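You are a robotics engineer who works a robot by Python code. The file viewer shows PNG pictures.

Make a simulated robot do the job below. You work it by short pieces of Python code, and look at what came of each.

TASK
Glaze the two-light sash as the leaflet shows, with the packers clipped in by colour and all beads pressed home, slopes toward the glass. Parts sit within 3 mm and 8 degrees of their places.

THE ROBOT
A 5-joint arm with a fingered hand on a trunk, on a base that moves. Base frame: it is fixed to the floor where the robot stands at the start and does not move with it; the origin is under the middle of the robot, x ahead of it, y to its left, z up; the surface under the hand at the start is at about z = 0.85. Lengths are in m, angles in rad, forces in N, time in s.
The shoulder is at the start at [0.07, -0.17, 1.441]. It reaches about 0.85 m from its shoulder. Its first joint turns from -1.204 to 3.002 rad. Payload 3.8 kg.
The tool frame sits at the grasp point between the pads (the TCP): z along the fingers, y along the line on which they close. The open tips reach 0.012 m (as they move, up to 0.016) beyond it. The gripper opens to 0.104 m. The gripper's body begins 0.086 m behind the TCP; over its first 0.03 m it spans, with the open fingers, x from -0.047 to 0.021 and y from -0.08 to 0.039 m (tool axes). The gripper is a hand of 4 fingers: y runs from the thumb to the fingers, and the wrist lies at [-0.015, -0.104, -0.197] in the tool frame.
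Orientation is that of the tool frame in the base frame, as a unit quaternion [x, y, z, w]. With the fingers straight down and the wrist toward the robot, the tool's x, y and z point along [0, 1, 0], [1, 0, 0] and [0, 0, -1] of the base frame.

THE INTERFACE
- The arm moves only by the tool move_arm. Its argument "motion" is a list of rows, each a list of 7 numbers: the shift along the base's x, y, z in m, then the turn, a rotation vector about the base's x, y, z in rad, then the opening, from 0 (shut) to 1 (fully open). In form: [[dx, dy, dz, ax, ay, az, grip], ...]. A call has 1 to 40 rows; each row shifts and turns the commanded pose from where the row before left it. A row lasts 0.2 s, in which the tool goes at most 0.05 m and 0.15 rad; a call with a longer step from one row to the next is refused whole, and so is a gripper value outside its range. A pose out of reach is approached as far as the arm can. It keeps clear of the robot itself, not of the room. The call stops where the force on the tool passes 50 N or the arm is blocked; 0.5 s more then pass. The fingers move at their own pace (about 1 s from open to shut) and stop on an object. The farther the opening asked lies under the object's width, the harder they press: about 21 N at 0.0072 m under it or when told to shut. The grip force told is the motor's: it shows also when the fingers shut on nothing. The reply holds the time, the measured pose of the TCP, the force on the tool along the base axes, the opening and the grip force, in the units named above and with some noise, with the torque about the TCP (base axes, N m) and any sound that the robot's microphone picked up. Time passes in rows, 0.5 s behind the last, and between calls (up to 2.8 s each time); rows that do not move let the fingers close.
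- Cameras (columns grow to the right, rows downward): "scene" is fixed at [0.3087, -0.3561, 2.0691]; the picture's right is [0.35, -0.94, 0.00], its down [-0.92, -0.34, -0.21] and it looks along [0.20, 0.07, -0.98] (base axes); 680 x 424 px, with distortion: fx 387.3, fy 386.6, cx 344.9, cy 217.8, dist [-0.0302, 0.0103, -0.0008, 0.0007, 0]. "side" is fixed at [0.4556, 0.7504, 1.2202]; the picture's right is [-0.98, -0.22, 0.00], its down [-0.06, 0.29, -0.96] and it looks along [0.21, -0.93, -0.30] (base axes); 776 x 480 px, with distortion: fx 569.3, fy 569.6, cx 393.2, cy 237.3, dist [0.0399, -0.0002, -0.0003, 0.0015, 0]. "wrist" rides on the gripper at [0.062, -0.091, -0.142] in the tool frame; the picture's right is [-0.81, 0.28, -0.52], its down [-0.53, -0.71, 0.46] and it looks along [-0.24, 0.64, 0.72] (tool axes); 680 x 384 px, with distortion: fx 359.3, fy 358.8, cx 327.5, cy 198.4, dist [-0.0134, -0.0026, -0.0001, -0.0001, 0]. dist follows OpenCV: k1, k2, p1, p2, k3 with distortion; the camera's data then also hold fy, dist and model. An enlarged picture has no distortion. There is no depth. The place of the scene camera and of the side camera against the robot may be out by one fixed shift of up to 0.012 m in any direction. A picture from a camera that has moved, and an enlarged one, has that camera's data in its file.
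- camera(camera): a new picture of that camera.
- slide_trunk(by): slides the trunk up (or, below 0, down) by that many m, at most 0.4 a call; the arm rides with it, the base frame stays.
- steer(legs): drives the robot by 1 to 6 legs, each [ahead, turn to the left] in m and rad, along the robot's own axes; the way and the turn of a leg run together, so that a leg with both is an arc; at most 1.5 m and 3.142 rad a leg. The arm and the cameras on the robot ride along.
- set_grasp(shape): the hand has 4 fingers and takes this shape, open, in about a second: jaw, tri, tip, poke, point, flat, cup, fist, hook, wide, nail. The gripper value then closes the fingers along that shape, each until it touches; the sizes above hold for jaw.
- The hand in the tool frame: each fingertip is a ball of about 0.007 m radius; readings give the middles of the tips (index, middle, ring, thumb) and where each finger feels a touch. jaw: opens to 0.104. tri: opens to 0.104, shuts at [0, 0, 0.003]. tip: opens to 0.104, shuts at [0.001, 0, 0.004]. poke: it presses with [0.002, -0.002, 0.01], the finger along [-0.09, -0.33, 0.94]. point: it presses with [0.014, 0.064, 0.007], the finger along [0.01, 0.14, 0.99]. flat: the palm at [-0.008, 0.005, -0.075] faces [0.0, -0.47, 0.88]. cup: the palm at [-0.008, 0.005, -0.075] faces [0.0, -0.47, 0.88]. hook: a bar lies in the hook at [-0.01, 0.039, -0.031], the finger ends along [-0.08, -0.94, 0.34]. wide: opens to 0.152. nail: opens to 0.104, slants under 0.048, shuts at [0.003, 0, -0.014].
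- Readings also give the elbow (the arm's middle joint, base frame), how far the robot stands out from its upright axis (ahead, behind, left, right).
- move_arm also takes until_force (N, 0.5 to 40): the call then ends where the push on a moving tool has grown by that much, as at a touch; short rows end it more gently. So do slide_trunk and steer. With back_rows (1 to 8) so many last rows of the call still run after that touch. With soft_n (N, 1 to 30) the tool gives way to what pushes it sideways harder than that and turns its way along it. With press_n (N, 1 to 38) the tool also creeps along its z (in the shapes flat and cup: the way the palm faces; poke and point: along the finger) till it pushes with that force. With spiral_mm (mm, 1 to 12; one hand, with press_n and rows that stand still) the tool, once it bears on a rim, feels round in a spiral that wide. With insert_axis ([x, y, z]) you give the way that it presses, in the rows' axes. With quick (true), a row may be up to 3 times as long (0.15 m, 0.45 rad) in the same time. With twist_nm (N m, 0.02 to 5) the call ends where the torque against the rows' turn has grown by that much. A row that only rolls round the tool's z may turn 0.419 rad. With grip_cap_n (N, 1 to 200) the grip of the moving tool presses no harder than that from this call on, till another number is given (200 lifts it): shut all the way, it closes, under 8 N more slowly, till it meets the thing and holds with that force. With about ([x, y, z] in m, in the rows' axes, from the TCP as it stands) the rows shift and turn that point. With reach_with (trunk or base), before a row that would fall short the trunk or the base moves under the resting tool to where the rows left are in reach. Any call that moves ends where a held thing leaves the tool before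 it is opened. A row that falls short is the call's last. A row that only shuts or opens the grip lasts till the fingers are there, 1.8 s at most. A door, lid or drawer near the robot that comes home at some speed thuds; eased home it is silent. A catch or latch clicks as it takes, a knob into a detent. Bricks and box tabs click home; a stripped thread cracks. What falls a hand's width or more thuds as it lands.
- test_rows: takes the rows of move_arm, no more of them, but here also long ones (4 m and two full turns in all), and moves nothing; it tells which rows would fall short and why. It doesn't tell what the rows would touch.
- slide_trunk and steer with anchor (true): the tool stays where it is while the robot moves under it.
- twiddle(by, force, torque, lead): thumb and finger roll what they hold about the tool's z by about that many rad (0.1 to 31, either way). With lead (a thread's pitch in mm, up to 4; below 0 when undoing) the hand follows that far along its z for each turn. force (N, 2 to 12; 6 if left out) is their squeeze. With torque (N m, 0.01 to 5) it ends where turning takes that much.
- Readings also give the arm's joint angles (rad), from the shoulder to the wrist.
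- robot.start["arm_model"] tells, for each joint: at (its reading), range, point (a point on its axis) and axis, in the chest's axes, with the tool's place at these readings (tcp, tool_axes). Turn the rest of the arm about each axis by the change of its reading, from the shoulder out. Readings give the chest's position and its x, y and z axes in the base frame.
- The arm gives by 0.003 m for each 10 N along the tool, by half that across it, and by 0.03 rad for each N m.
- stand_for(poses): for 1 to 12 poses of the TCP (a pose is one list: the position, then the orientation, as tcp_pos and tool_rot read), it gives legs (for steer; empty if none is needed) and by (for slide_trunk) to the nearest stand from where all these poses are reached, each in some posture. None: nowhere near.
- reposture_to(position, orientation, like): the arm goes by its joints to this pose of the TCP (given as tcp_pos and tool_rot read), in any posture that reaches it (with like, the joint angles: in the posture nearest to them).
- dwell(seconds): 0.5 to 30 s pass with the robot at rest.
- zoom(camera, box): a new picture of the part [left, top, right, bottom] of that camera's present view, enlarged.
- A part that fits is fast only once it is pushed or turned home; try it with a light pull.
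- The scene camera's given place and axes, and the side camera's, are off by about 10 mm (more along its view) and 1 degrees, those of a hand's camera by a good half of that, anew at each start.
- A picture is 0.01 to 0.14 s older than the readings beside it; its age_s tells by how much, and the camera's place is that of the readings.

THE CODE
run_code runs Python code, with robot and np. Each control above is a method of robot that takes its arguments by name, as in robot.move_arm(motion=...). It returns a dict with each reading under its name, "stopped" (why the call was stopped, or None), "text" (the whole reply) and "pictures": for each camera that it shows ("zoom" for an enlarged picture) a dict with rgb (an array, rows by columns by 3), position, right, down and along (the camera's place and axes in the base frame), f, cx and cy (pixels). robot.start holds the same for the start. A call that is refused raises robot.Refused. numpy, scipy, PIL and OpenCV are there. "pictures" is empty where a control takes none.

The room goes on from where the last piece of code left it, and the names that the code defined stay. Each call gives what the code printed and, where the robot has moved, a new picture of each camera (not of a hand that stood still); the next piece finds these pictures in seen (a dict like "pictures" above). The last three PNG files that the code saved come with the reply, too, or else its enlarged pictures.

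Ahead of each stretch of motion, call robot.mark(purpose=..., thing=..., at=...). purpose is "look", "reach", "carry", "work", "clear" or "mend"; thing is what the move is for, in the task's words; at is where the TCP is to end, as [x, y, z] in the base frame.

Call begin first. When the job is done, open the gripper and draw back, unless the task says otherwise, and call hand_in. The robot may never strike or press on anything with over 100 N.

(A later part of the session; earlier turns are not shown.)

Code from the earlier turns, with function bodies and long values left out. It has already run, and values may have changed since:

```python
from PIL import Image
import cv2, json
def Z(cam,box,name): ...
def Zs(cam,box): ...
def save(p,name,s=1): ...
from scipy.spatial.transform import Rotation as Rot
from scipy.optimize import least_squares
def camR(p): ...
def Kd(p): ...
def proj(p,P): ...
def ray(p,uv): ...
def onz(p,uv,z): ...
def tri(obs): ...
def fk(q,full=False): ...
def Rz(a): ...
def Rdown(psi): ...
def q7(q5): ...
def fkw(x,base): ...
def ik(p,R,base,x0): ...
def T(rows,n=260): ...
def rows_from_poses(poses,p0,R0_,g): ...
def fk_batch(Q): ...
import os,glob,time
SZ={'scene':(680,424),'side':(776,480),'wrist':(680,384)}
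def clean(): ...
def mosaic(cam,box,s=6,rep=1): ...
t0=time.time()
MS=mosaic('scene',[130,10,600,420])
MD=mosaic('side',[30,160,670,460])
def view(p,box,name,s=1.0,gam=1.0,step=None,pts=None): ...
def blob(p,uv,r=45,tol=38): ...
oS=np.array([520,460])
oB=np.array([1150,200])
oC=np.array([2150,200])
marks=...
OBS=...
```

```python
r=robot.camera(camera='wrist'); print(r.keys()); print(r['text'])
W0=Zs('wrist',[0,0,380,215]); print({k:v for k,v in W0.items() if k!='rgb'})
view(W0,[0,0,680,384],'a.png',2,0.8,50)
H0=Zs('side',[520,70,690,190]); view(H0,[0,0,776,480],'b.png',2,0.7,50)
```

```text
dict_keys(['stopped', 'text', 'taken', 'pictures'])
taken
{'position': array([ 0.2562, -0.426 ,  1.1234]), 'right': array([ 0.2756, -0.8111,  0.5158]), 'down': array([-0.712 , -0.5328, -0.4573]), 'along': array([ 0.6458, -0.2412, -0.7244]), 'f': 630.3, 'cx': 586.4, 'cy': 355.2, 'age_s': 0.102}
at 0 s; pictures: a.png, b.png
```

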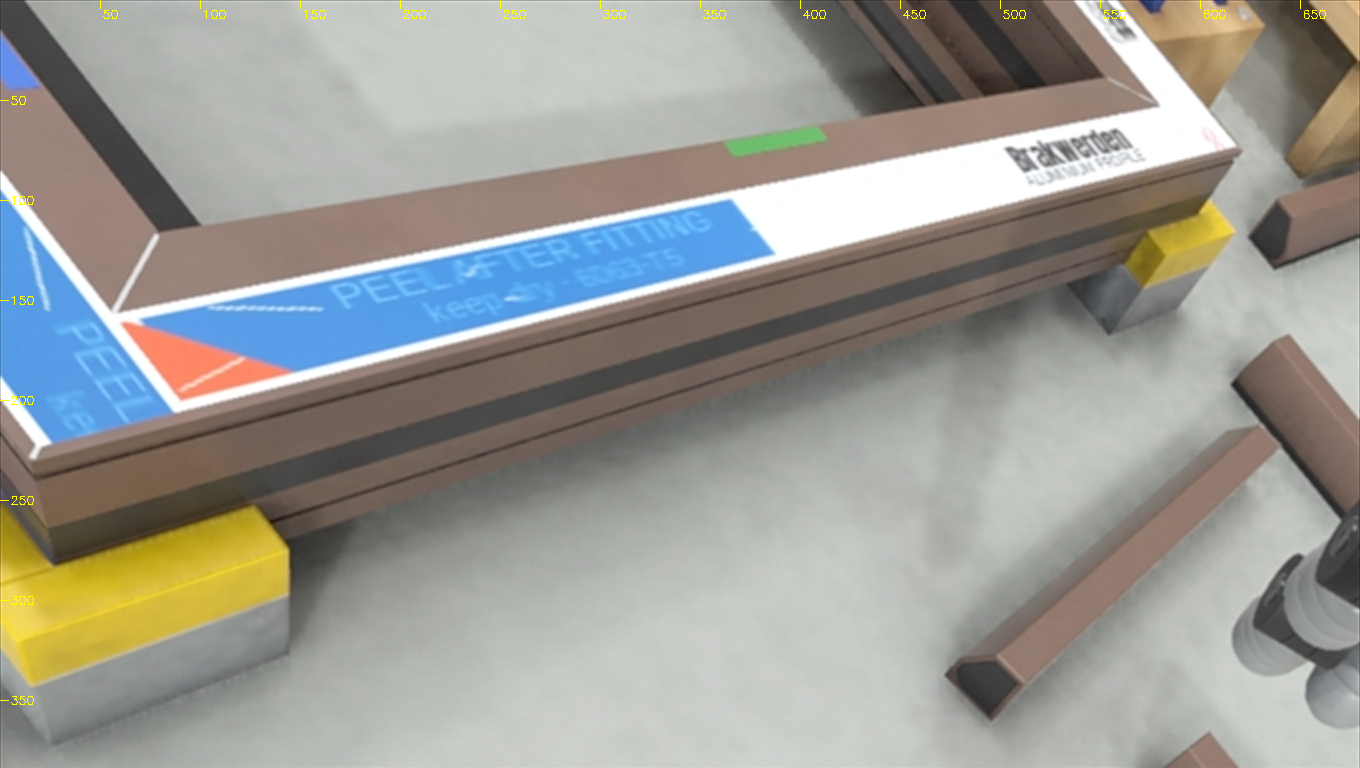

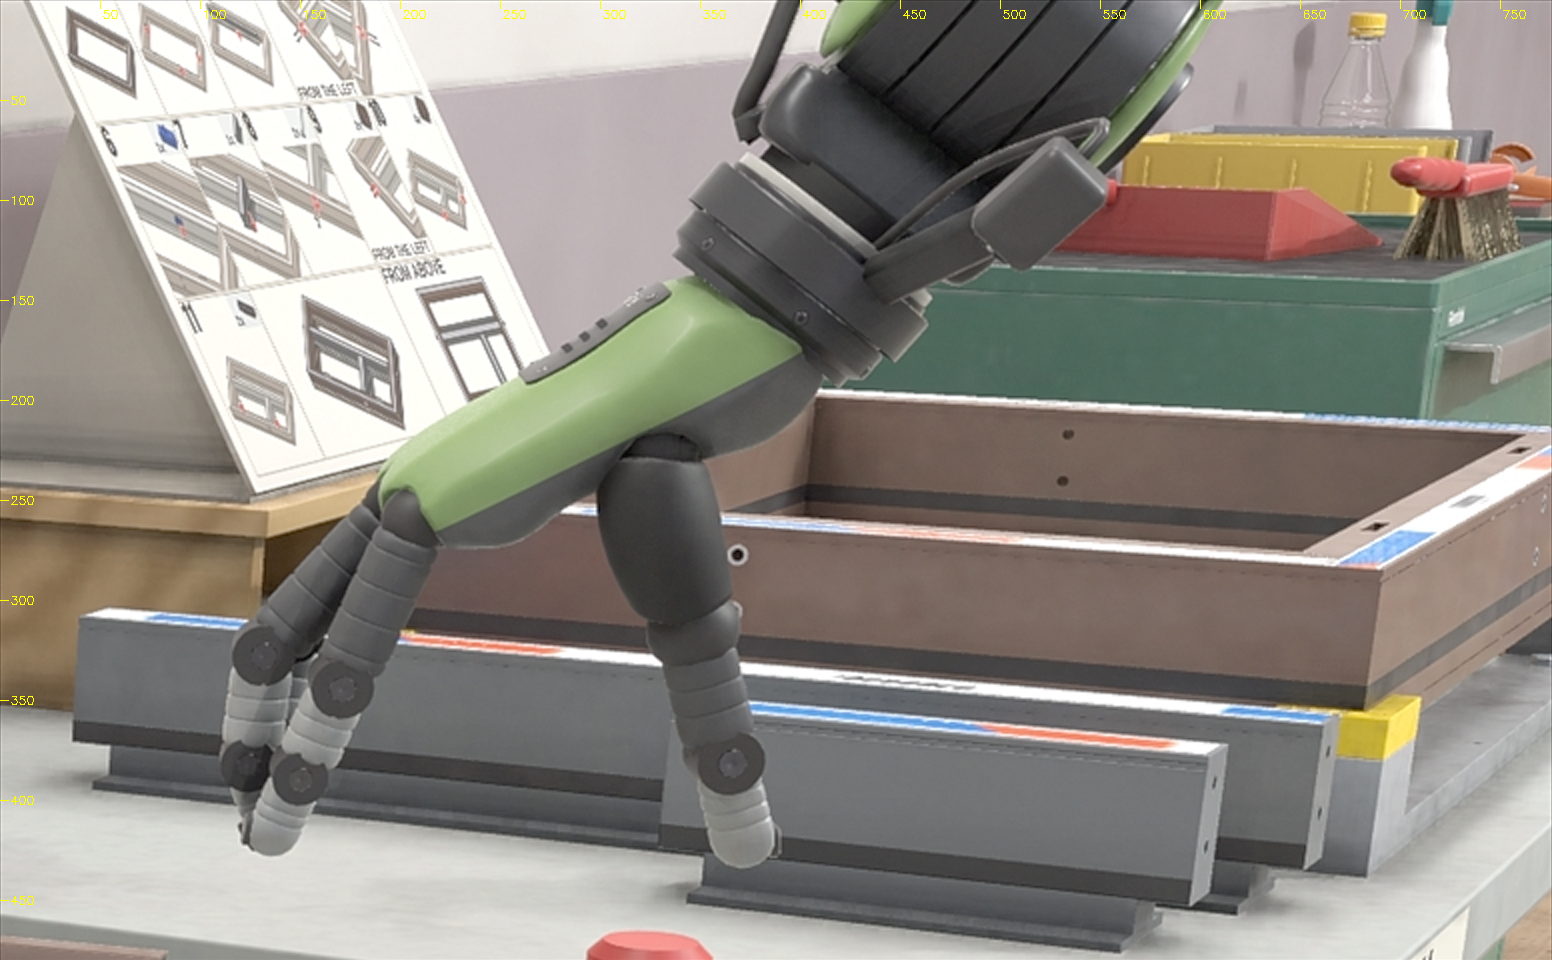

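```python
W0['cam']='wrist'; H0['cam']='side'
def add(name,*obs,s=1.5):
    for p,uv in obs: OBS.append((name,p,np.array(uv,float),s))
w2=lambda u,v:((u-.5)/2,(v-.5)/2)
add('iFL',(MS,oS+(513,191)),(MD,oB+(361,412)))
add('iNL',(MS,oS+(156,524)),(MD,oC+(213,651)))
add('iNR',(MS,oS+(720,1080)),(MD,oC+(948,204)),(W0,w2(158,233)))
add('iFR',(MS,oS+(1078,712)),(MD,oC+(232,83)),(W0,w2(1106,77)))
add('tFL',(MS,oS+(513,161)),(MD,oB+(284,416)))
add('tNL',(MS,oS+(119,524)),(MD,oC+(229,685)))
add('tNR',(MS,oS+(720,1118)),(MD,oC+(1009,199)),(W0,w2(115,311)))
add('tFR',(MS,oS+(1114,712)),(MD,oC+(222,70)),(W0,w2(1157,105)))
add('oNR',(MS,oS+(722,1186)),(MD,oC+(1106,194)),(W0,w2(32,461)))
add('oNL',(MS,oS+(57,524)),(MD,oC+(263,752)))
add('oFL',(MS,oS+(514,106)),(MD,oB+(155,426)))
add('oFR',(MS,oS+(1177,712)),(MD,oC+(205,49)),(W0,w2(1240,152)))
add('g4',(W0,blob(W0,(388,70),tol=25)[0]),s=.7)
add('pA_FL',(MS,(985.3,144.1)),(MD,(99,815)));add('pA_FR',(MS,(1199.2,331.7)),(MD,(765,610)));add('pA_NL',(MS,(675.4,416.1)),(MD,(677,1094)))
add('pB_NL',(MS,(287.8,753.2)),(MD,(1745,1620)));add('pB_NR',(MS,(502,966.5)),(MD,(2374,1155)));add('pB_FR',(MS,(834.5,663.8)),(MD,(1479,851)));add('pB_FL',(MS,(620,464)),(MD,(794,1156)))
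add('dS4',(MS,(1844,2295)),(MD,(3650,271)));add('dS4b',(MS,(1858,2280)),(MD,(3622,268)))
add('dL4',(MS,(2100,1932)),(MD,(3115,212)));add('dL3',(MS,(2157,1563)),(MD,(2685,206)))
add('dS3',(MS,(2386,1598)),(MD,(2657,148)));add('dS2',(MS,(2556,1192)),(MD,(2175,121)));add('dS2b',(MS,(2354,1372)),(MD,(2416,164)));add('dL2',(MS,(2437,1094)),(MD,(2079,150)))
add('dS1',(MS,(1600,1567)),(W0,w2(1021,683)));add('dS1b',(MS,(1768,1329)),(W0,w2(1279,447)))
add('dL4l',(MS,(1712,1564)),(W0,w2(1209,733)));add('dL3l',(MS,(1779,1220)),(W0,w2(1287,336)))
add('cup',(MS,(1772,1967)),(MD,(3342,168)))
add('yNR',(MS,oS+(723,1220)),(MD,oC+(1148,277)),(W0,w2(20,638)))
add('yFR',(MS,oS+(1198,725)),(W0,w2(1234,228)))
TOP=set(list(marks)+['iFL','iNL','iNR','iFR','tFL','tNL','tNR','tFR','oNR','oNL','oFL','oFR'])
def grp(n):
    if n in TOP: return 'top'
    if n[:2] in('pA','pB'): return 'pane'
    if n[0]=='d': return 'bead'
KNOWN=[] # (picture, uv, X, sigma m)
st=robot.start; Rs=Rot.from_quat(st['tool_rot']).as_matrix(); ps=np.array([0.348,-0.4864,0.9812])
KNOWN+=[(MD,(3060,86),ps+Rs@np.array(st['fingertips'][0]),.0015),(MD,(3411,91),ps+Rs@np.array(st['fingertips'][3]),.0015)]
ZK=[('top',0.923,0.006)]
CAL={c:np.zeros(6) for c in('scene','side','wrist')}
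def corr(p,c=None,extra=None):
    c=CAL[p['cam']] if c is None else c
    R=camR(p); q=dict(p)
    R2=Rot.from_rotvec(c[3:]).as_matrix()@R; pos=np.array(p['position'])+R.T@c[:3]
    if extra is not None:
        pos=pos+extra[:3]; R2=R2@Rot.from_rotvec(extra[3:]).as_matrix().T
    q.update(position=pos,right=R2[0],down=R2[1],along=R2[2]); return q
LM={}
def BA(verbose=True):
    names=sorted({o[0] for o in OBS}); gs=['top','pane','bead']
    pics={id(o[1]):o[1] for o in OBS}; pics.update({id(k[0]):k[0] for k in KNOWN})
    wkeys=sorted({tuple(np.round(p['position'],4)) for p in pics.values() if p['cam']=='wrist'})
    X0=[]
    for n in names:
        if n not in LM: LM[n]=tri([(corr(o[1]),o[2]) for o in OBS if o[0]==n])[0]
        X0.append(LM[n])
    x0=np.r_[CAL['scene'],CAL['side'],CAL['wrist'],[.923,.91,.875],np.zeros(6*len(wkeys)),np.ravel(X0)]
    byp={k:[o for o in OBS if id(o[1])==k] for k in pics}; ni={n:i for i,n in enumerate(names)}
    def f(x,rep=False):
        cal=dict(scene=x[:6],side=x[6:12],wrist=x[12:18]); gz=dict(zip(gs,x[18:21]))
        ex=x[21:21+6*len(wkeys)].reshape(-1,6); X=x[21+6*len(wkeys):].reshape(-1,3); r=[]; cp={}
        for k,p in pics.items():
            e=ex[wkeys.index(tuple(np.round(p['position'],4)))] if p['cam']=='wrist' else None
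            cp[k]=corr(p,cal[p['cam']],e); os_=byp[k]
            if not os_: continue
            d=proj(cp[k],X[[ni[o[0]] for o in os_]])-np.array([o[2] for o in os_])
            r.append((d/np.array([o[3] for o in os_])[:,None]).ravel())
            if rep: print(p['cam'],len(os_),'rms px',np.sqrt((d**2).mean()).round(2),[(o[0],dd.round(1)) for o,dd in zip(os_,d) if np.linalg.norm(dd)>2.5*o[3]])
        for p,uv,Xk,s in KNOWN:
            c=cp[id(p)]; d=(proj(c,Xk)[0]-uv)*np.linalg.norm(Xk-c['position'])/c['f']; r.append(d/s)
            if rep: print('known',p['cam'],(d*1000).round(1))
        r.append([(X[ni[n],2]-gz[grp(n)])/0.0003 for n in names if grp(n)])
        r.append([(gz[g]-z)/s for g,z,s in ZK])
        for c in('scene','side'): r.append(cal[c]/np.array([.008,.008,.012,.012,.012,.012]))
        r.append(cal['wrist']/np.array([.004,.004,.006,.007,.007,.007])); r.append((ex/np.array([.0007]*3+[.002]*3)).ravel())
        return np.concatenate([np.ravel(a) for a in r])
    s=least_squares(f,x0,loss='soft_l1',f_scale=2,x_scale=0.01); x=s.x
    CAL.update(scene=x[:6],side=x[6:12],wrist=x[12:18]); X=x[21+6*len(wkeys):].reshape(-1,3)
    for n,v in zip(names,X): LM[n]=v
    if verbose: f(x,True); print(CAL,x[18:21])
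    return x[18:21]
GZ=BA()
for n in sorted(LM): print(n,LM[n])
```

```text
scene 44 rms px 0.55 []
side 39 rms px 0.61 []
wrist 13 rms px 0.48 []
known side [ 0.3 -0.2]
known side [0.3 0.7]
{'scene': array([-0.0034, -0.0009,  0.0019, -0.0019,  0.0014, -0.0014]), 'side': array([ 0.0013,  0.0054,  0.0044,  0.0031, -0.0015, -0.0085]), 'wrist': array([-0.0015,  0.003 , -0.0078,  0.0064,  0.0062,  0.0002])} [0.9178 0.8997 0.8714]
b1 [0.541  0.0435 0.9178]
b2 [ 0.5019 -0.0451  0.9178]
b3 [ 0.4519 -0.1586  0.9179]
b4 [ 0.4128 -0.2471  0.9179]
cup [ 0.2959 -0.5973  0.9285]
dL2 [ 0.8453 -0.8039  0.8713]
dL3 [ 0.5531 -0.7328  0.8715]
dL3l [ 0.6564 -0.4963  0.8714]
dL4 [ 0.3687 -0.7564  0.8714]
dL4l [ 0.4724 -0.52    0.8714]
dS1 [ 0.4511 -0.4667  0.8714]
dS1b [ 0.5987 -0.509   0.8714]
dS2 [ 0.8146 -0.8765  0.8714]
dS2b [ 0.6833 -0.8013  0.8714]
dS3 [ 0.5756 -0.847   0.8716]
dS4 [ 0.1633 -0.6883  0.8715]
dS4b [ 0.1727 -0.6927  0.8714]
g1 [0.6823 0.0354 0.9179]
g2 [ 0.6034 -0.1441  0.9179]
g3 [ 0.5931 -0.167   0.9179]
g4 [ 0.5142 -0.3463  0.9179]
iFL [ 0.8002 -0.0198  0.9178]
iFR [ 0.6348 -0.3965  0.9178]
iNL [0.5619 0.085  0.9177]
iNR [ 0.3963 -0.2915  0.9176]
oFL [ 0.8478 -0.0009  0.9177]
oFR [ 0.6522 -0.4438  0.9178]
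oNL [0.544  0.1327 0.9178]
oNR [ 0.3485 -0.3106  0.9177]
pA_FL [1.0922 0.1289 0.8996]
pA_FR [ 1.023  -0.029   0.8996]
pA_NL [0.8713 0.2253 0.8998]
pB_FL [0.8342 0.2428 0.8997]
pB_FR [0.7648 0.0846 0.8996]
pB_NL [0.6123 0.34   0.8997]
pB_NR [0.5435 0.1822 0.8995]
r1 [ 0.7645 -0.108   0.9179]
r2 [ 0.6754 -0.3103  0.9178]
tFL [ 0.8179 -0.0128  0.9178]
tFR [ 0.6411 -0.4138  0.9179]
tNL [0.5556 0.1025 0.9178]
tNR [ 0.3783 -0.2986  0.9178]
yFR [ 0.6572 -0.458   0.8919]
yNR [ 0.3338 -0.3165  0.8899]
at 0 s; pictures: none, as the robot has not moved
```

```python
def setframe():
    global SC,STH,SR,ZT
    SC=np.mean([LM[k] for k in('iFL','iFR','iNL','iNR','tFL','tFR','tNL','tNR')],0); ZT=SC[2]; SC[2]=0
    v=sum(LM[a]-LM[b] for a,b in(('iFL','iFR'),('iNL','iNR'),('tFL','tFR'),('tNL','tNR'),('b1','b4'),('r1','r2'),('g1','g4')))
    STH=np.arctan2(v[1],v[0])-np.pi/2; SR=Rz(STH)
setframe(); print(SC,np.degrees(STH),ZT)
def toS(P): return (np.array(P)-SC)@SR
def toW(P): return np.array(P)@SR.T+SC
for n in sorted(LM): print(n,(toS(LM[n])*1000).round(1),end='; ')
print('robot',toS([0,0,0]))
view(MD,[1720,590,1860,690],'a.png',8,0.55,20)
view(MD,[1270,420,1560,600],'b.png',4.5,0.8,20)
view(MD,[2260,590,2420,700],'c.png',7,0.5,20)
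```

```text
[ 0.5983 -0.1557  0.    ] -23.77794641736548 0.9177823099161868
b1 [-132.7  159.2  917.8]; b2 [-132.8   62.3  917.8]; b3 [-132.8  -61.7  917.9]; b4 [-132.9 -158.4  917.9]; cup [ -98.7 -526.   928.5]; dL2 [ 487.4 -493.6  871.3]; dL3 [ 191.3 -546.3  871.5]; dL3l [ 190.5 -288.3  871.4]; dL4 [  32.1 -642.3  871.4]; dL4l [  31.7 -384.2  871.4]; dS1 [  -9.3 -344.   871.4]; dS1b [ 142.8 -323.1  871.4]; dS2 [ 488.6 -572.4  871.4]; dS2b [ 338.1 -556.6  871.4]; dS3 [ 258.  -641.7  871.6]; dS4 [-183.3 -662.8  871.5]; dS4b [-172.9 -663.   871.4]; g1 [ -0.2 208.8 917.9]; g2 [ -0.   12.7 917.9]; g3 [ -0.2 -12.5 917.9]; g4 [  -0.1 -208.3  917.9]; iFL [130.  205.8 917.8]; iFR [ 130.5 -205.6  917.8]; iNL [-130.3  205.6  917.7]; iNR [-130.  -205.7  917.6]; oFL [165.9 242.3 917.7]; oFR [ 165.5 -241.9  917.8]; oNL [-166.   242.   917.8]; oNR [-166.2 -242.4  917.7]; pA_FL [337.2 459.6 899.6]; pA_FR [337.6 287.1 899.6]; pA_NL [ 96.2 458.8 899.8]; pB_FL [ 55.2 459.7 899.7]; pB_FR [ 55.5 287.  899.6]; pB_NL [-187.   459.2  899.7]; pB_NR [-186.3  287.2  899.5]; r1 [132.8 110.7 917.9]; r2 [ 132.9 -110.4  917.8]; tFL [143.4 219.3 917.8]; tFR [ 143.3 -218.9  917.9]; tNL [-143.1  219.1  917.8]; tNR [-143.7 -219.5  917.8]; yFR [ 175.9 -252.9  891.9]; yNR [-177.2 -253.8  889.9]; robot [-0.6103 -0.0987  0.    ]
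at 0 s; pictures: a.png, b.png, c.png
```

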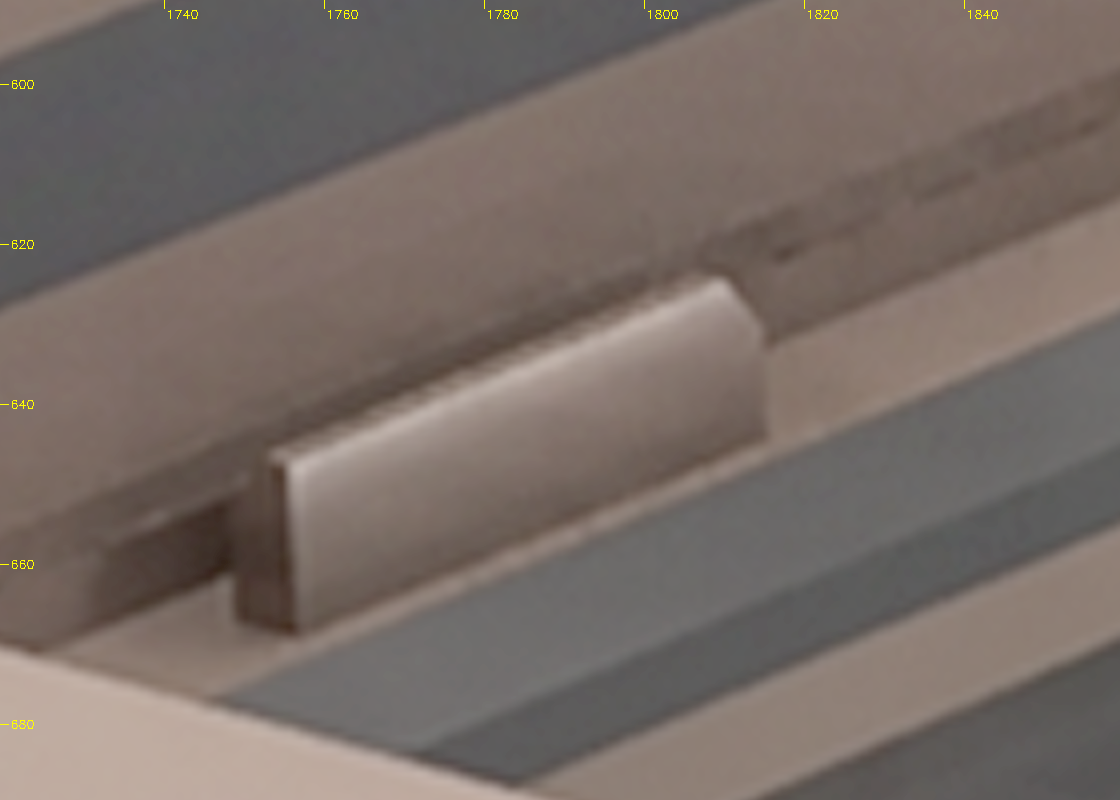

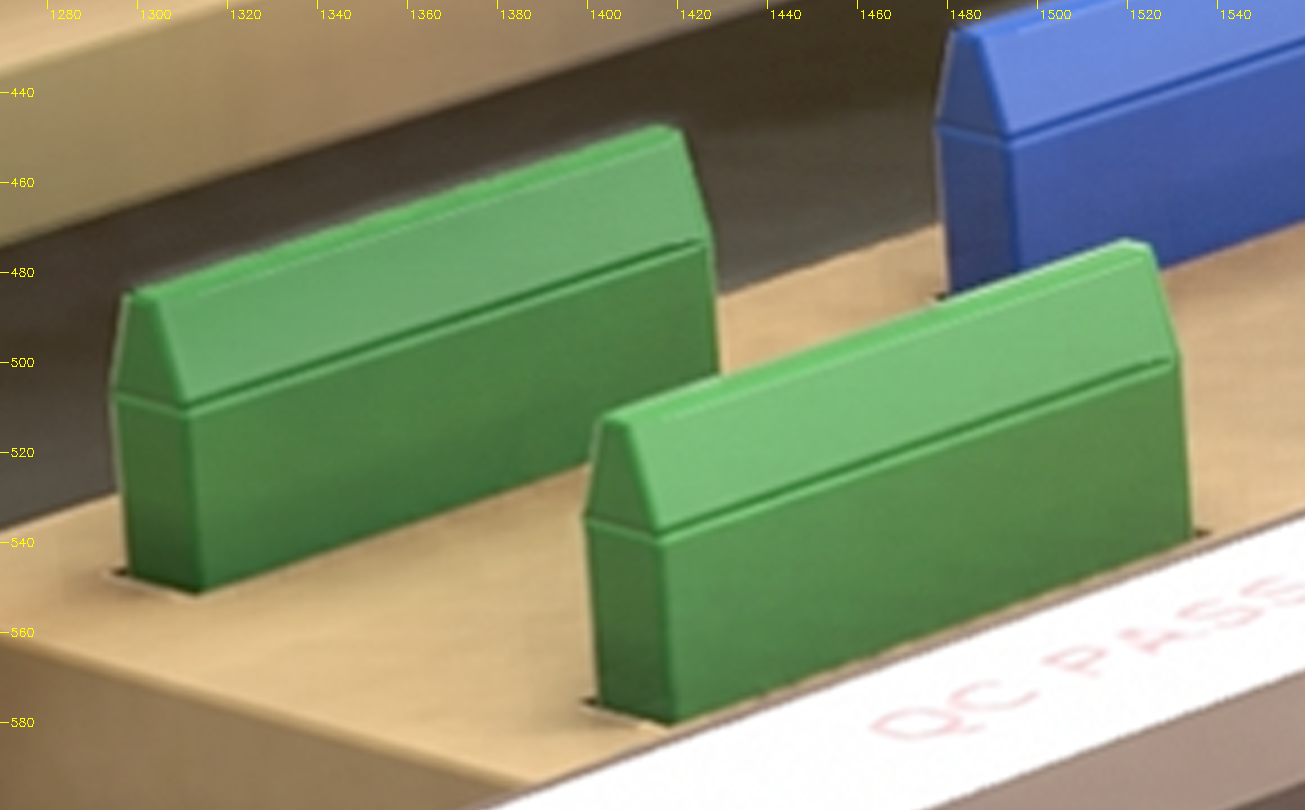

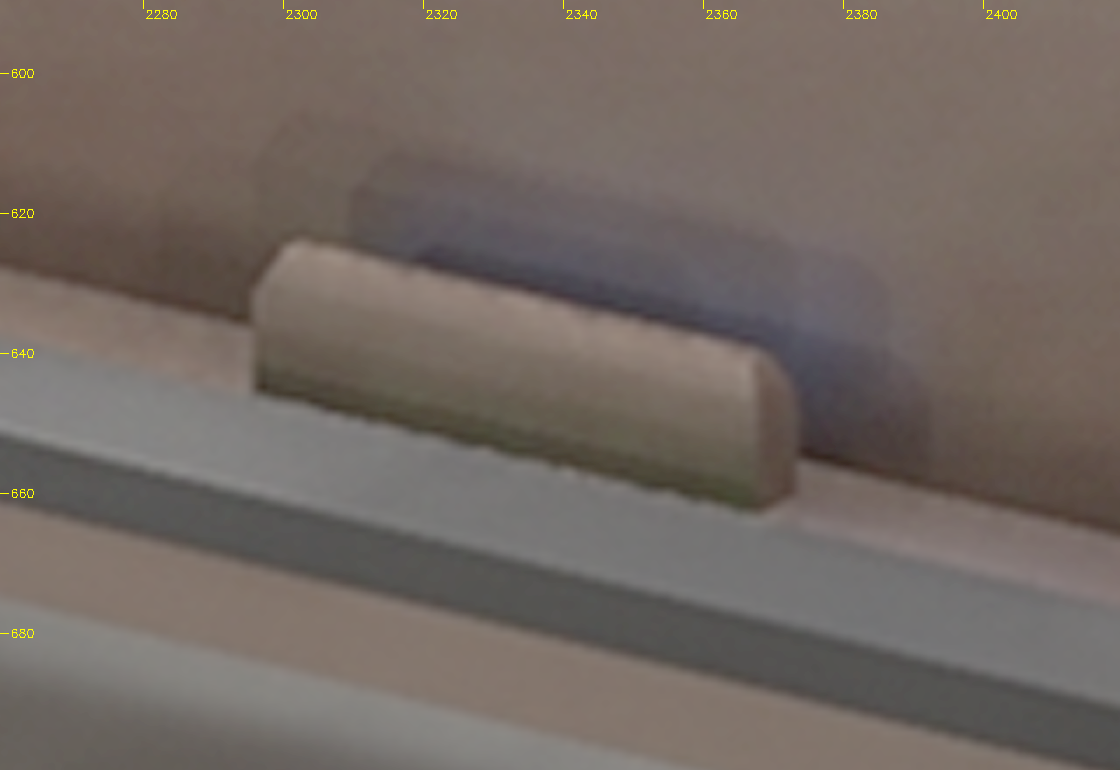

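```python
def onS(p,uv,ax,val):
    c=corr(p); v=ray(c,uv)@SR; o=toS(c['position']); t=(val-o[ax])/v[:,ax]; return o+v*t[:,None]
def triS(*obs):
    X,e=tri([(corr(p),uv) for p,uv in obs]); return (toS(X)*1000).round(1),round(e[0]*1000,1)
def pS(p,P): return proj(corr(p),toW(np.atleast_2d(P)))
mm=lambda a:(np.array(a)*1000).round(1)
A=lambda x,y:(1720+(x+.5)/8-.5,590+(y+.5)/8-.5)
print('wall-floor line (far wall)',mm(onS(MD,[A(50,655),A(770,345),A(1110,195)],0,0.1302)))
C=lambda x,y:(2260+(x+.5)/7-.5,590+(y+.5)/7-.5)
print('wall-floor line (mullion)',mm(onS(MD,[C(0,266),C(250,325),C(805,457),C(1115,533)],1,0.015)))
print('inner corner',mm(onS(MD,[oB+(833,237),oB+(836,362)],0,0.1302)))
B=lambda x,y:(1270+(x+.5)/4.5-.5,420+(y+.5)/4.5-.5)
view(MS,[1180,520,1430,780],'a.png',5,0.8,20)
view(MS,[990,1300,1230,1520],'b.png',5,0.6,20)
view(MD,[3460,250,3680,430],'c.png',6,0.6,20)
```

```text
wall-floor line (far wall) [[130.2 128.5 877.3]
 [130.2  91.3 877.6]
 [130.2  72.9 877.8]]
wall-floor line (mullion) [[ 29.   15.  877.4]
 [ 16.7  15.  877.4]
 [-10.1  15.  877.5]
 [-24.7  15.  877.4]]
inner corner [[130.2  14.4 916.7]
 [130.2  14.5 877.2]]
at 0 s; pictures: a.png, b.png, c.png
```

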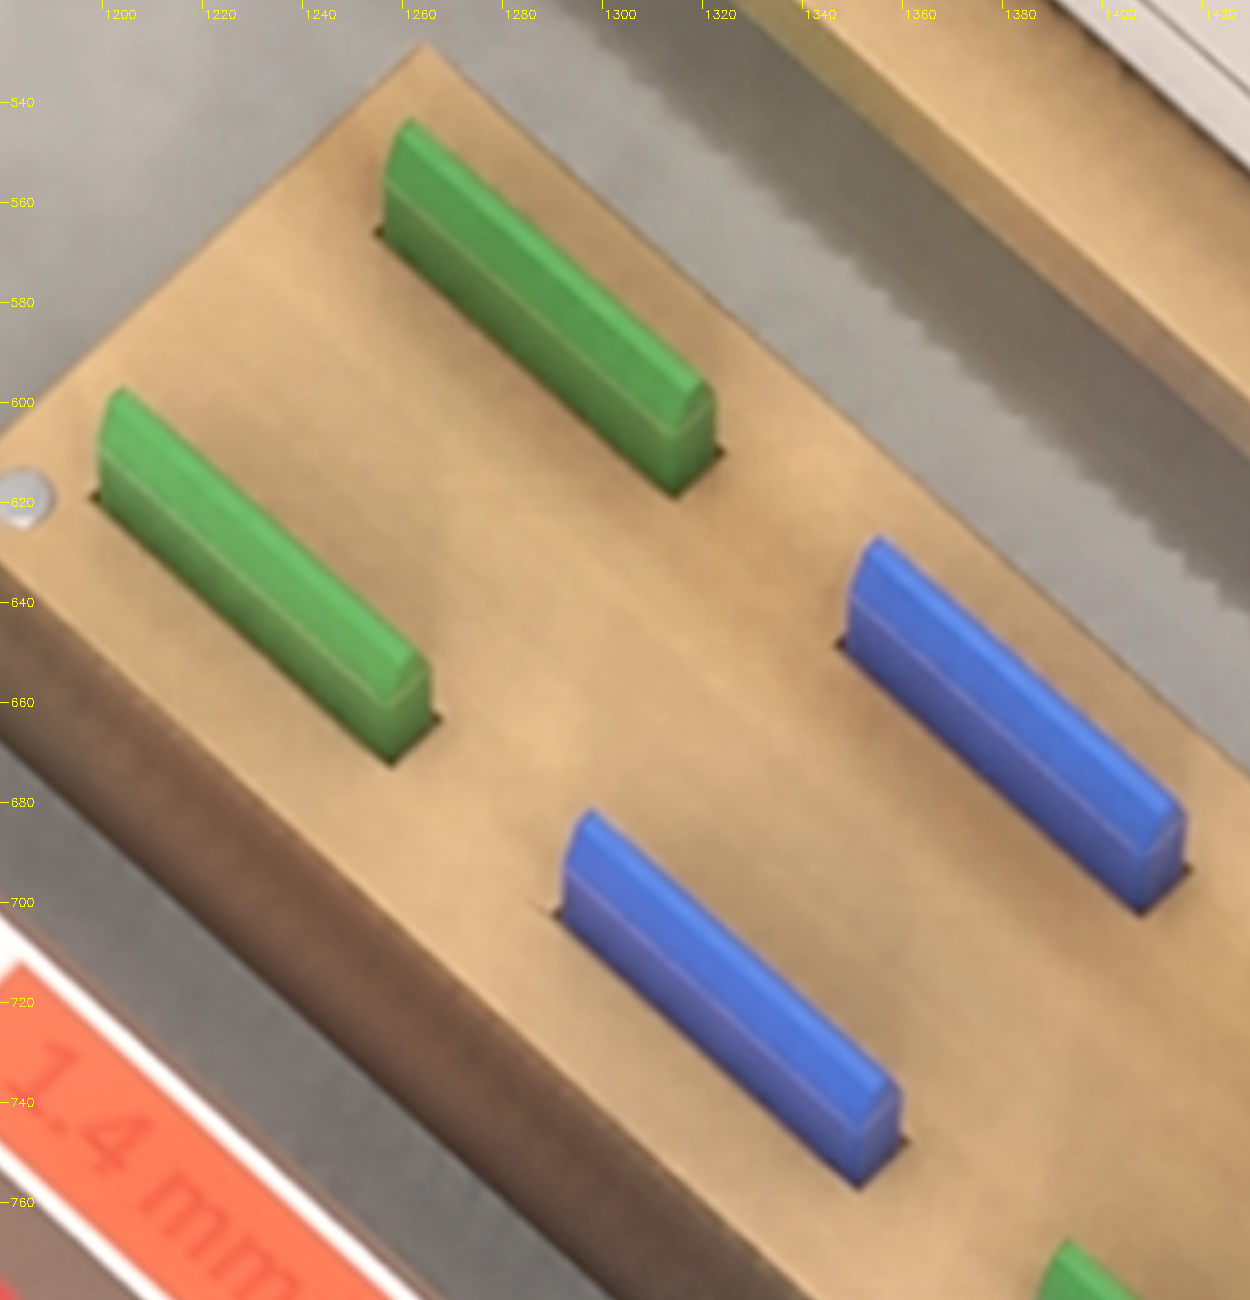

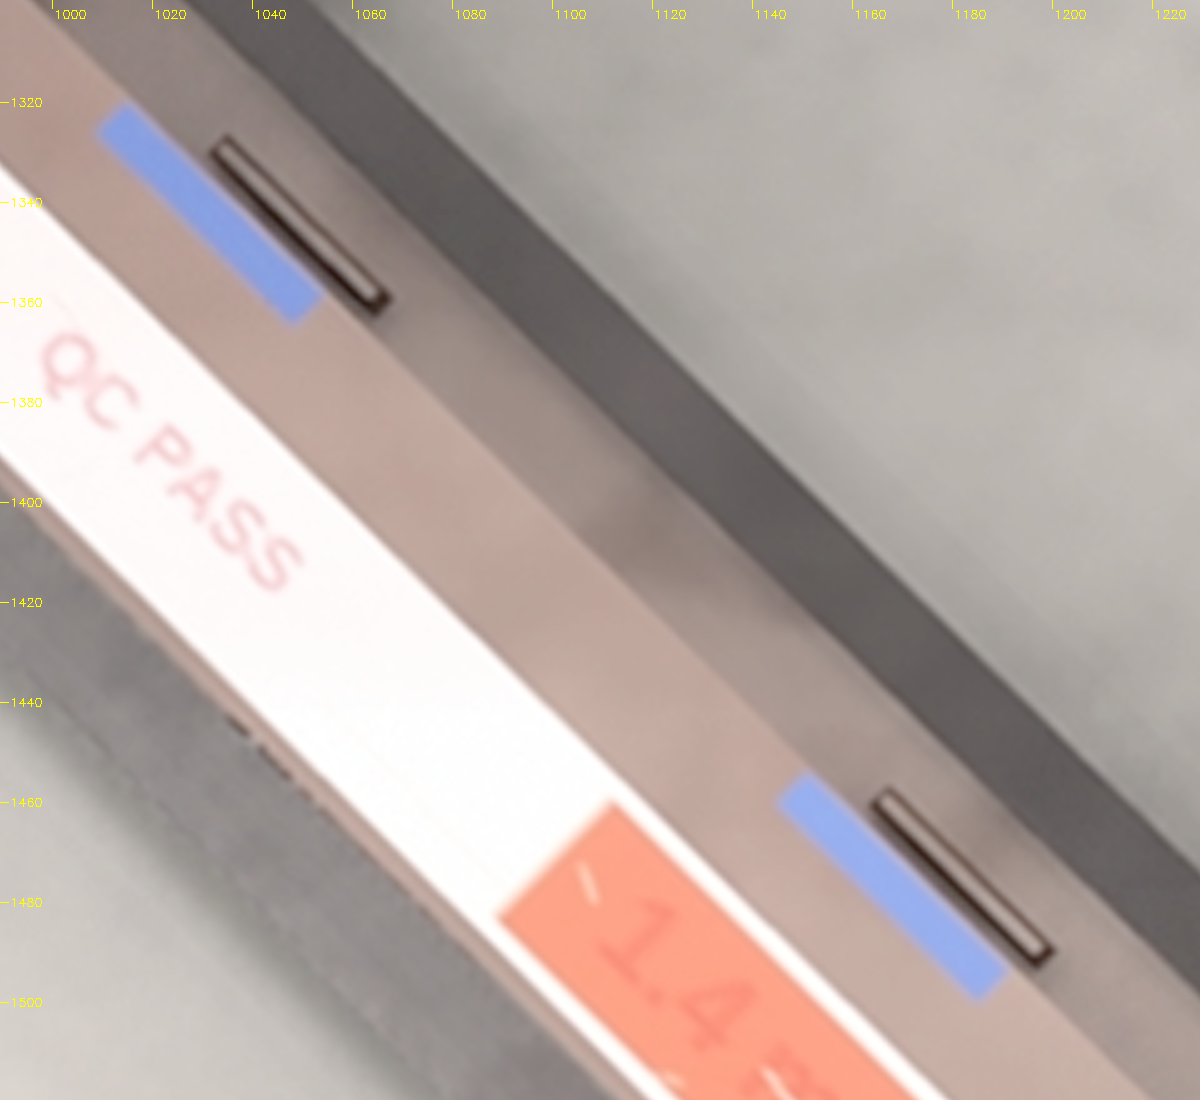

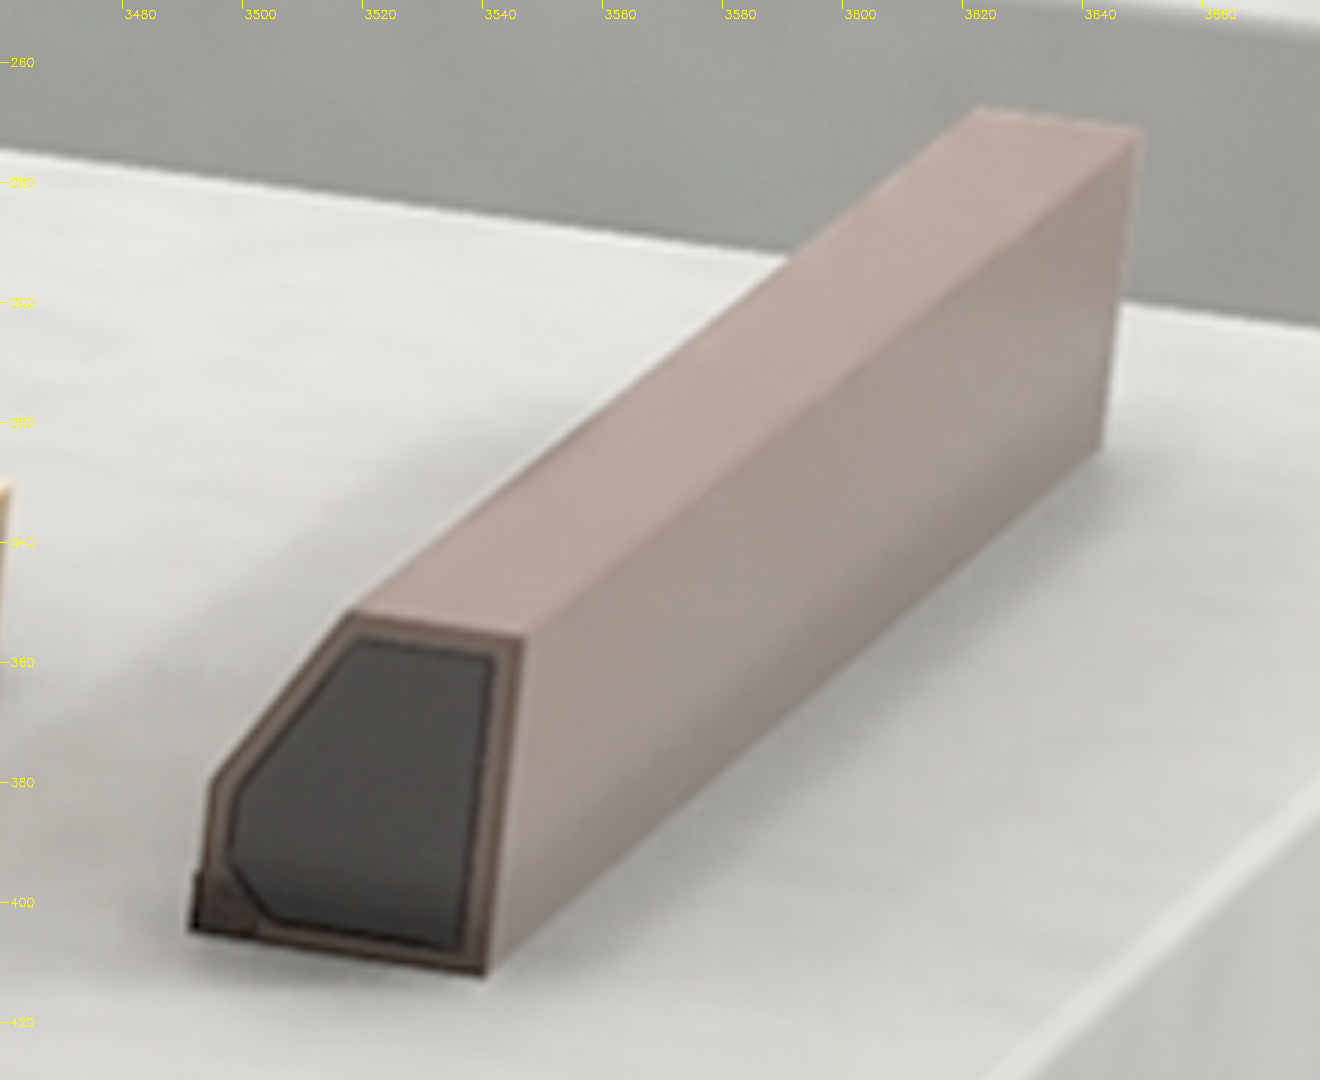

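```python
def V(l,t,s): return lambda x,y:(l+(x+.5)/s-.5,t+(y+.5)/s-.5)
a_=V(1180,520,5); b_=V(990,1300,5); c_=V(3460,250,6)
print('rib r1 foot',mm(onS(MD,[A(237,622),A(300,635),A(768,436)],2,0.8775)))
print('rib g2 foot',mm(onS(MD,[C(762,513),C(797,497)],2,0.8775)))
x=onS(MD,[A(300,635)],2,0.8775)[0]; print('rib r1 end',mm(onS(MD,[A(270,455),A(287,462),A(237,490),A(237,622)],1,x[1])))
x=onS(MD,[C(762,513)],2,0.8775)[0]; print('rib g2 end',mm(onS(MD,[C(757,347),C(797,400),C(797,497)],0,x[0])))
print('rib b3,b4 top',mm(onS(MS,[b_(226,150),b_(373,296),b_(886,803),b_(1039,951)],2,0.8845)))
print('packer N1 top left',triS((MS,a_(120,391)),(MD,B(612,417))),'right',triS((MS,a_(412,654)),(MD,B(1135,243))))
print('packer F1 top left',triS((MS,a_(409,123)),(MD,B(137,291))),'right',triS((MS,a_(698,383)),(MD,B(668,128))))
print('packer N1 near-left shoulder',triS((MS,a_(98,448)),(MD,B(660,537))),'right',triS((MS,a_(390,705)),(MD,B(1178,358))))
print('packer F1 near-left shoulder',triS((MS,a_(386,182)),(MD,B(187,412))),'right',triS((MS,a_(674,432)),(MD,B(710,240))))
v=triS((MS,a_(98,448)),(MD,B(660,537)))[0][1]/1000
print('N1 end',mm(onS(MD,[B(600,415),B(628,421),B(585,520),B(660,537),B(600,708),B(672,725)],1,v)))
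x=onS(MD,[c_(526,637),c_(1142,131)],2,0.8714);print(mm(x))
print('bead end',mm(onS(MD,[c_(526,637),c_(350,609),c_(212,778),c_(203,872),c_(188,931),c_(487,976)],1,x[0,1])))
print('pane',mm(onS(MD,[(1745,1620),(1748,1757)],1,0.4594)),mm(onS(MD,[(677,1094),(690,1207)],1,0.4592)))
```

```text
rib r1 foot [[126.8 122.7 877.5]
 [124.1 122.3 877.5]
 [124.1  98.2 877.5]]
rib g2 foot [[-12.1  21.3 877.5]
 [-12.3  19.  877.5]]
rib r1 end [[125.1 122.3 883.9]
 [124.4 122.3 883.8]
 [126.8 122.3 882.3]
 [127.1 122.3 877.3]]
rib g2 end [[-12.1  21.8 884.7]
 [-12.1  18.8 881.5]
 [-12.1  18.8 877.4]]
rib b3,b4 top [[-125.5  -51.5  884.5]
 [-125.6  -73.3  884.5]
 [-125.8 -148.2  884.5]
 [-125.6 -170.1  884.5]]
packer N1 top left (array([217.1, 163.3, 916.9]), 0.0) right (array([217.2, 119.2, 916.8]), 0.0)
packer F1 top left (array([261.6, 163.2, 916.9]), 0.1) right (array([261.3, 119.2, 916.8]), 0.1)
packer N1 near-left shoulder (array([213.4, 163.3, 909.6]), 0.2) right (array([213.7, 119.3, 909.6]), 0.0)
packer F1 near-left shoulder (array([257.8, 163.1, 909.4]), 0.2) right (array([257.9, 119.4, 909.8]), 0.2)
N1 end [[218.2 163.3 916.8]
 [215.7 163.3 916.9]
 [220.4 163.3 909.5]
 [213.5 163.3 909.7]
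 [220.4 163.3 897. ]
 [213.8 163.3 897.2]]
[[-185.1 -509.8  871.4]
 [-183.6 -662.8  871.4]]
bead end [[-185.1 -509.8  871.4]
 [-174.5 -509.8  871.5]
 [-167.5 -509.8  859.5]
 [-167.6 -509.8  853.4]
 [-167.1 -509.8  849.5]
 [-185.1 -509.8  849.6]]
pane [[-187.3  459.4  900. ]
 [-186.3  459.4  875.5]] [[ 95.4 459.2 900.3]
 [ 97.1 459.2 875. ]]
at 0 s; pictures: none, as the robot has not moved
```

```python
S=dict(robot.start['pictures']['scene'],cam='scene'); D=dict(robot.start['pictures']['side'],cam='side')
print('leaflet bottom right',triS((MS,(1870,937)),(D,(371.5,168.5+0))))
print('leaflet top right',triS((S,(505,91)),(D,(310,70))))
print('leaflet bottom left',triS((S,(343,79)),(D,(208,235))))
print('leaflet br',triS((S,(441,166)),(D,(363,190))))
print('stand corners',triS((MS,(1845,978)),(MD,(2036,207))), triS((MS,(1228,422)),(D,(202,245))))
print('table',mm(onS(S,[[141,109],[437,408],[588,232]],2,0.8495)),mm(onS(MS,[[2769,1326],[2090,752]],2,0.8495)),mm(onS(MD,[[3753,315]],2,0.8495)))
print('legs',mm(onS(D,[[622,477],[698,322]],2,0.0)))
print('base',mm(onS(S,[[251,280],[295,298],[309,338],[293,377],[193,343],[209,297]],2,0.27)-toS([0,0,0])))
p=Zs('side',[440,190,776,480]); save(p,'a.png',1.6)
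p=Zs('side',[250,83,275,103]); save(p,'b.png',1)
p=Zs('side',[218,83,246,103]); save(p,'c.png',1)
```

```text
leaflet bottom right (array([ 294. , -226.3,  979.6]), 1.0)
leaflet top right (array([ 464.6, -222.4, 1190. ]), 0.3)
leaflet bottom left (array([316.3, 204. , 930. ]), 4.1)
leaflet br (array([ 316.1, -221.1,  928.5]), 1.1)
stand corners (array([ 298. , -226.1,  918.3]), 2.1) (array([299.6, 226. , 919.4]), 0.8)
table [[-213.8  666.9  849.5]
 [-217.8 -701.7  849.5]
 [ 515.4 -703.3  849.5]] [[ 521.6 -703.6  849.5]
 [ 521.2 -233.4  849.5]] [[-216.6 -702.3  849.5]]
legs [[ -193.   -798.9     0. ]
 [ -186.2 -2095.8     0. ]]
base [[ 191.2  182.5  270. ]
 [ 276.4  -20.8  270. ]
 [ 197.4 -191.5  270. ]
 [  31.8 -258.8  270. ]
 [-182.6  163.6  270. ]
 [   3.3  263.7  270. ]]
at 0 s; pictures: a.png, b.png, c.png
```

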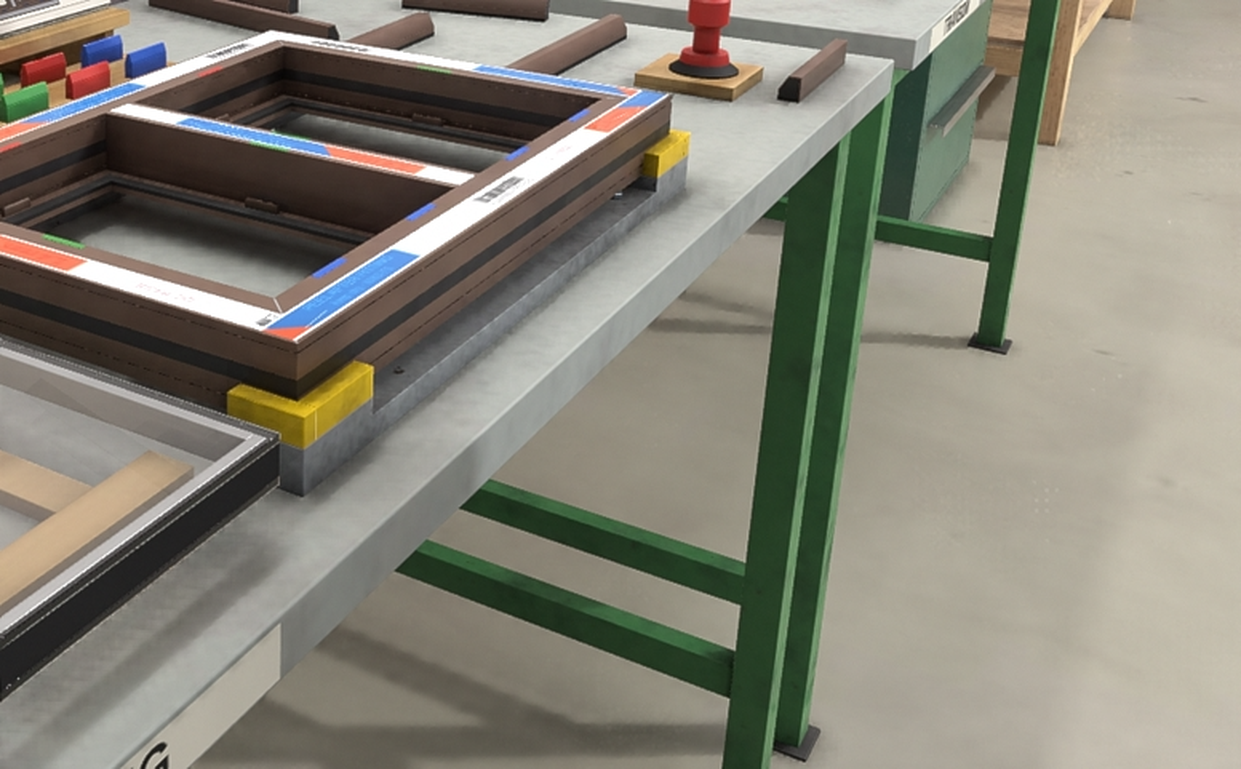

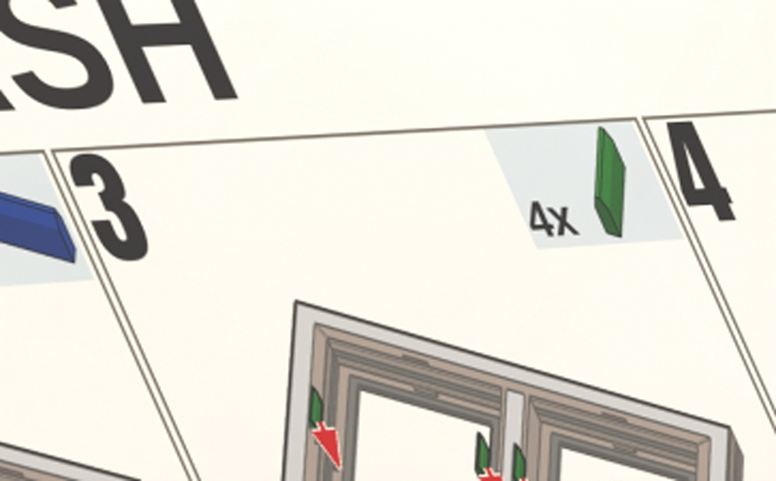

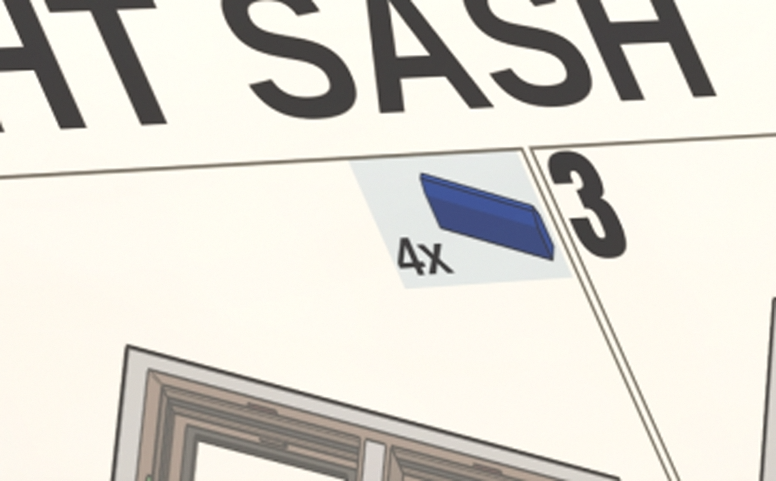

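```python
LOG=[]
def show(r,keys=('time_s','stopped','tcp_pos','contact_force','torque','gripper_width','finger_force')):
    print({k:r.get(k) for k in keys})
robot.mark(purpose='reach',thing='blue packer',at=list(map(float,toW([0.217,-0.119,0.912]))))
r=robot.set_grasp(shape='tip'); ST=r; print(r['text'])
H1=Zs('side',[520,70,690,190]); H1['cam']='side'; view(H1,[0,0,776,480],'a.png',2,0.7,50)
```

```text
time_s: 0.9
tcp_pos: [0.3471, -0.4864, 0.9805]
tool_rot: [0.707, 0.707, -0.001, 0.001]
contact_force: [-0.3, 0.2, 0.9]
torque: [-0.01, -0.01, -0.03]
gripper_width: 0.1032
finger_force: 0.1
shape: tip
fingertips: [[0.0019, 0.0586, 0.0037], [-0.0095, -0.0041, -0.0437], [-0.0247, -0.0072, -0.0502], [0.0009, -0.0595, 0.0016]]
joint angles: [-0.925, 1.511, 0.0, 1.698, 0.0, -0.129, 1.511]
elbow: [0.0731, -0.5079, 1.4073]
trunk travel left (down, up): [-0.894, 0.046]
robot x, y, heading: [0.002, 0.0021, 0.003]
stands out: [0.415, 0.272, 0.309, 0.575]
chest position: [0.0007, -0.0016, 1.4416]
chest axes: [[1.0, 0.0, 0.0], [0.0, 1.0, 0.0003], [0.0, -0.0003, 1.0]]
at 1 s; pictures: scene, wrist, side, a.png
```

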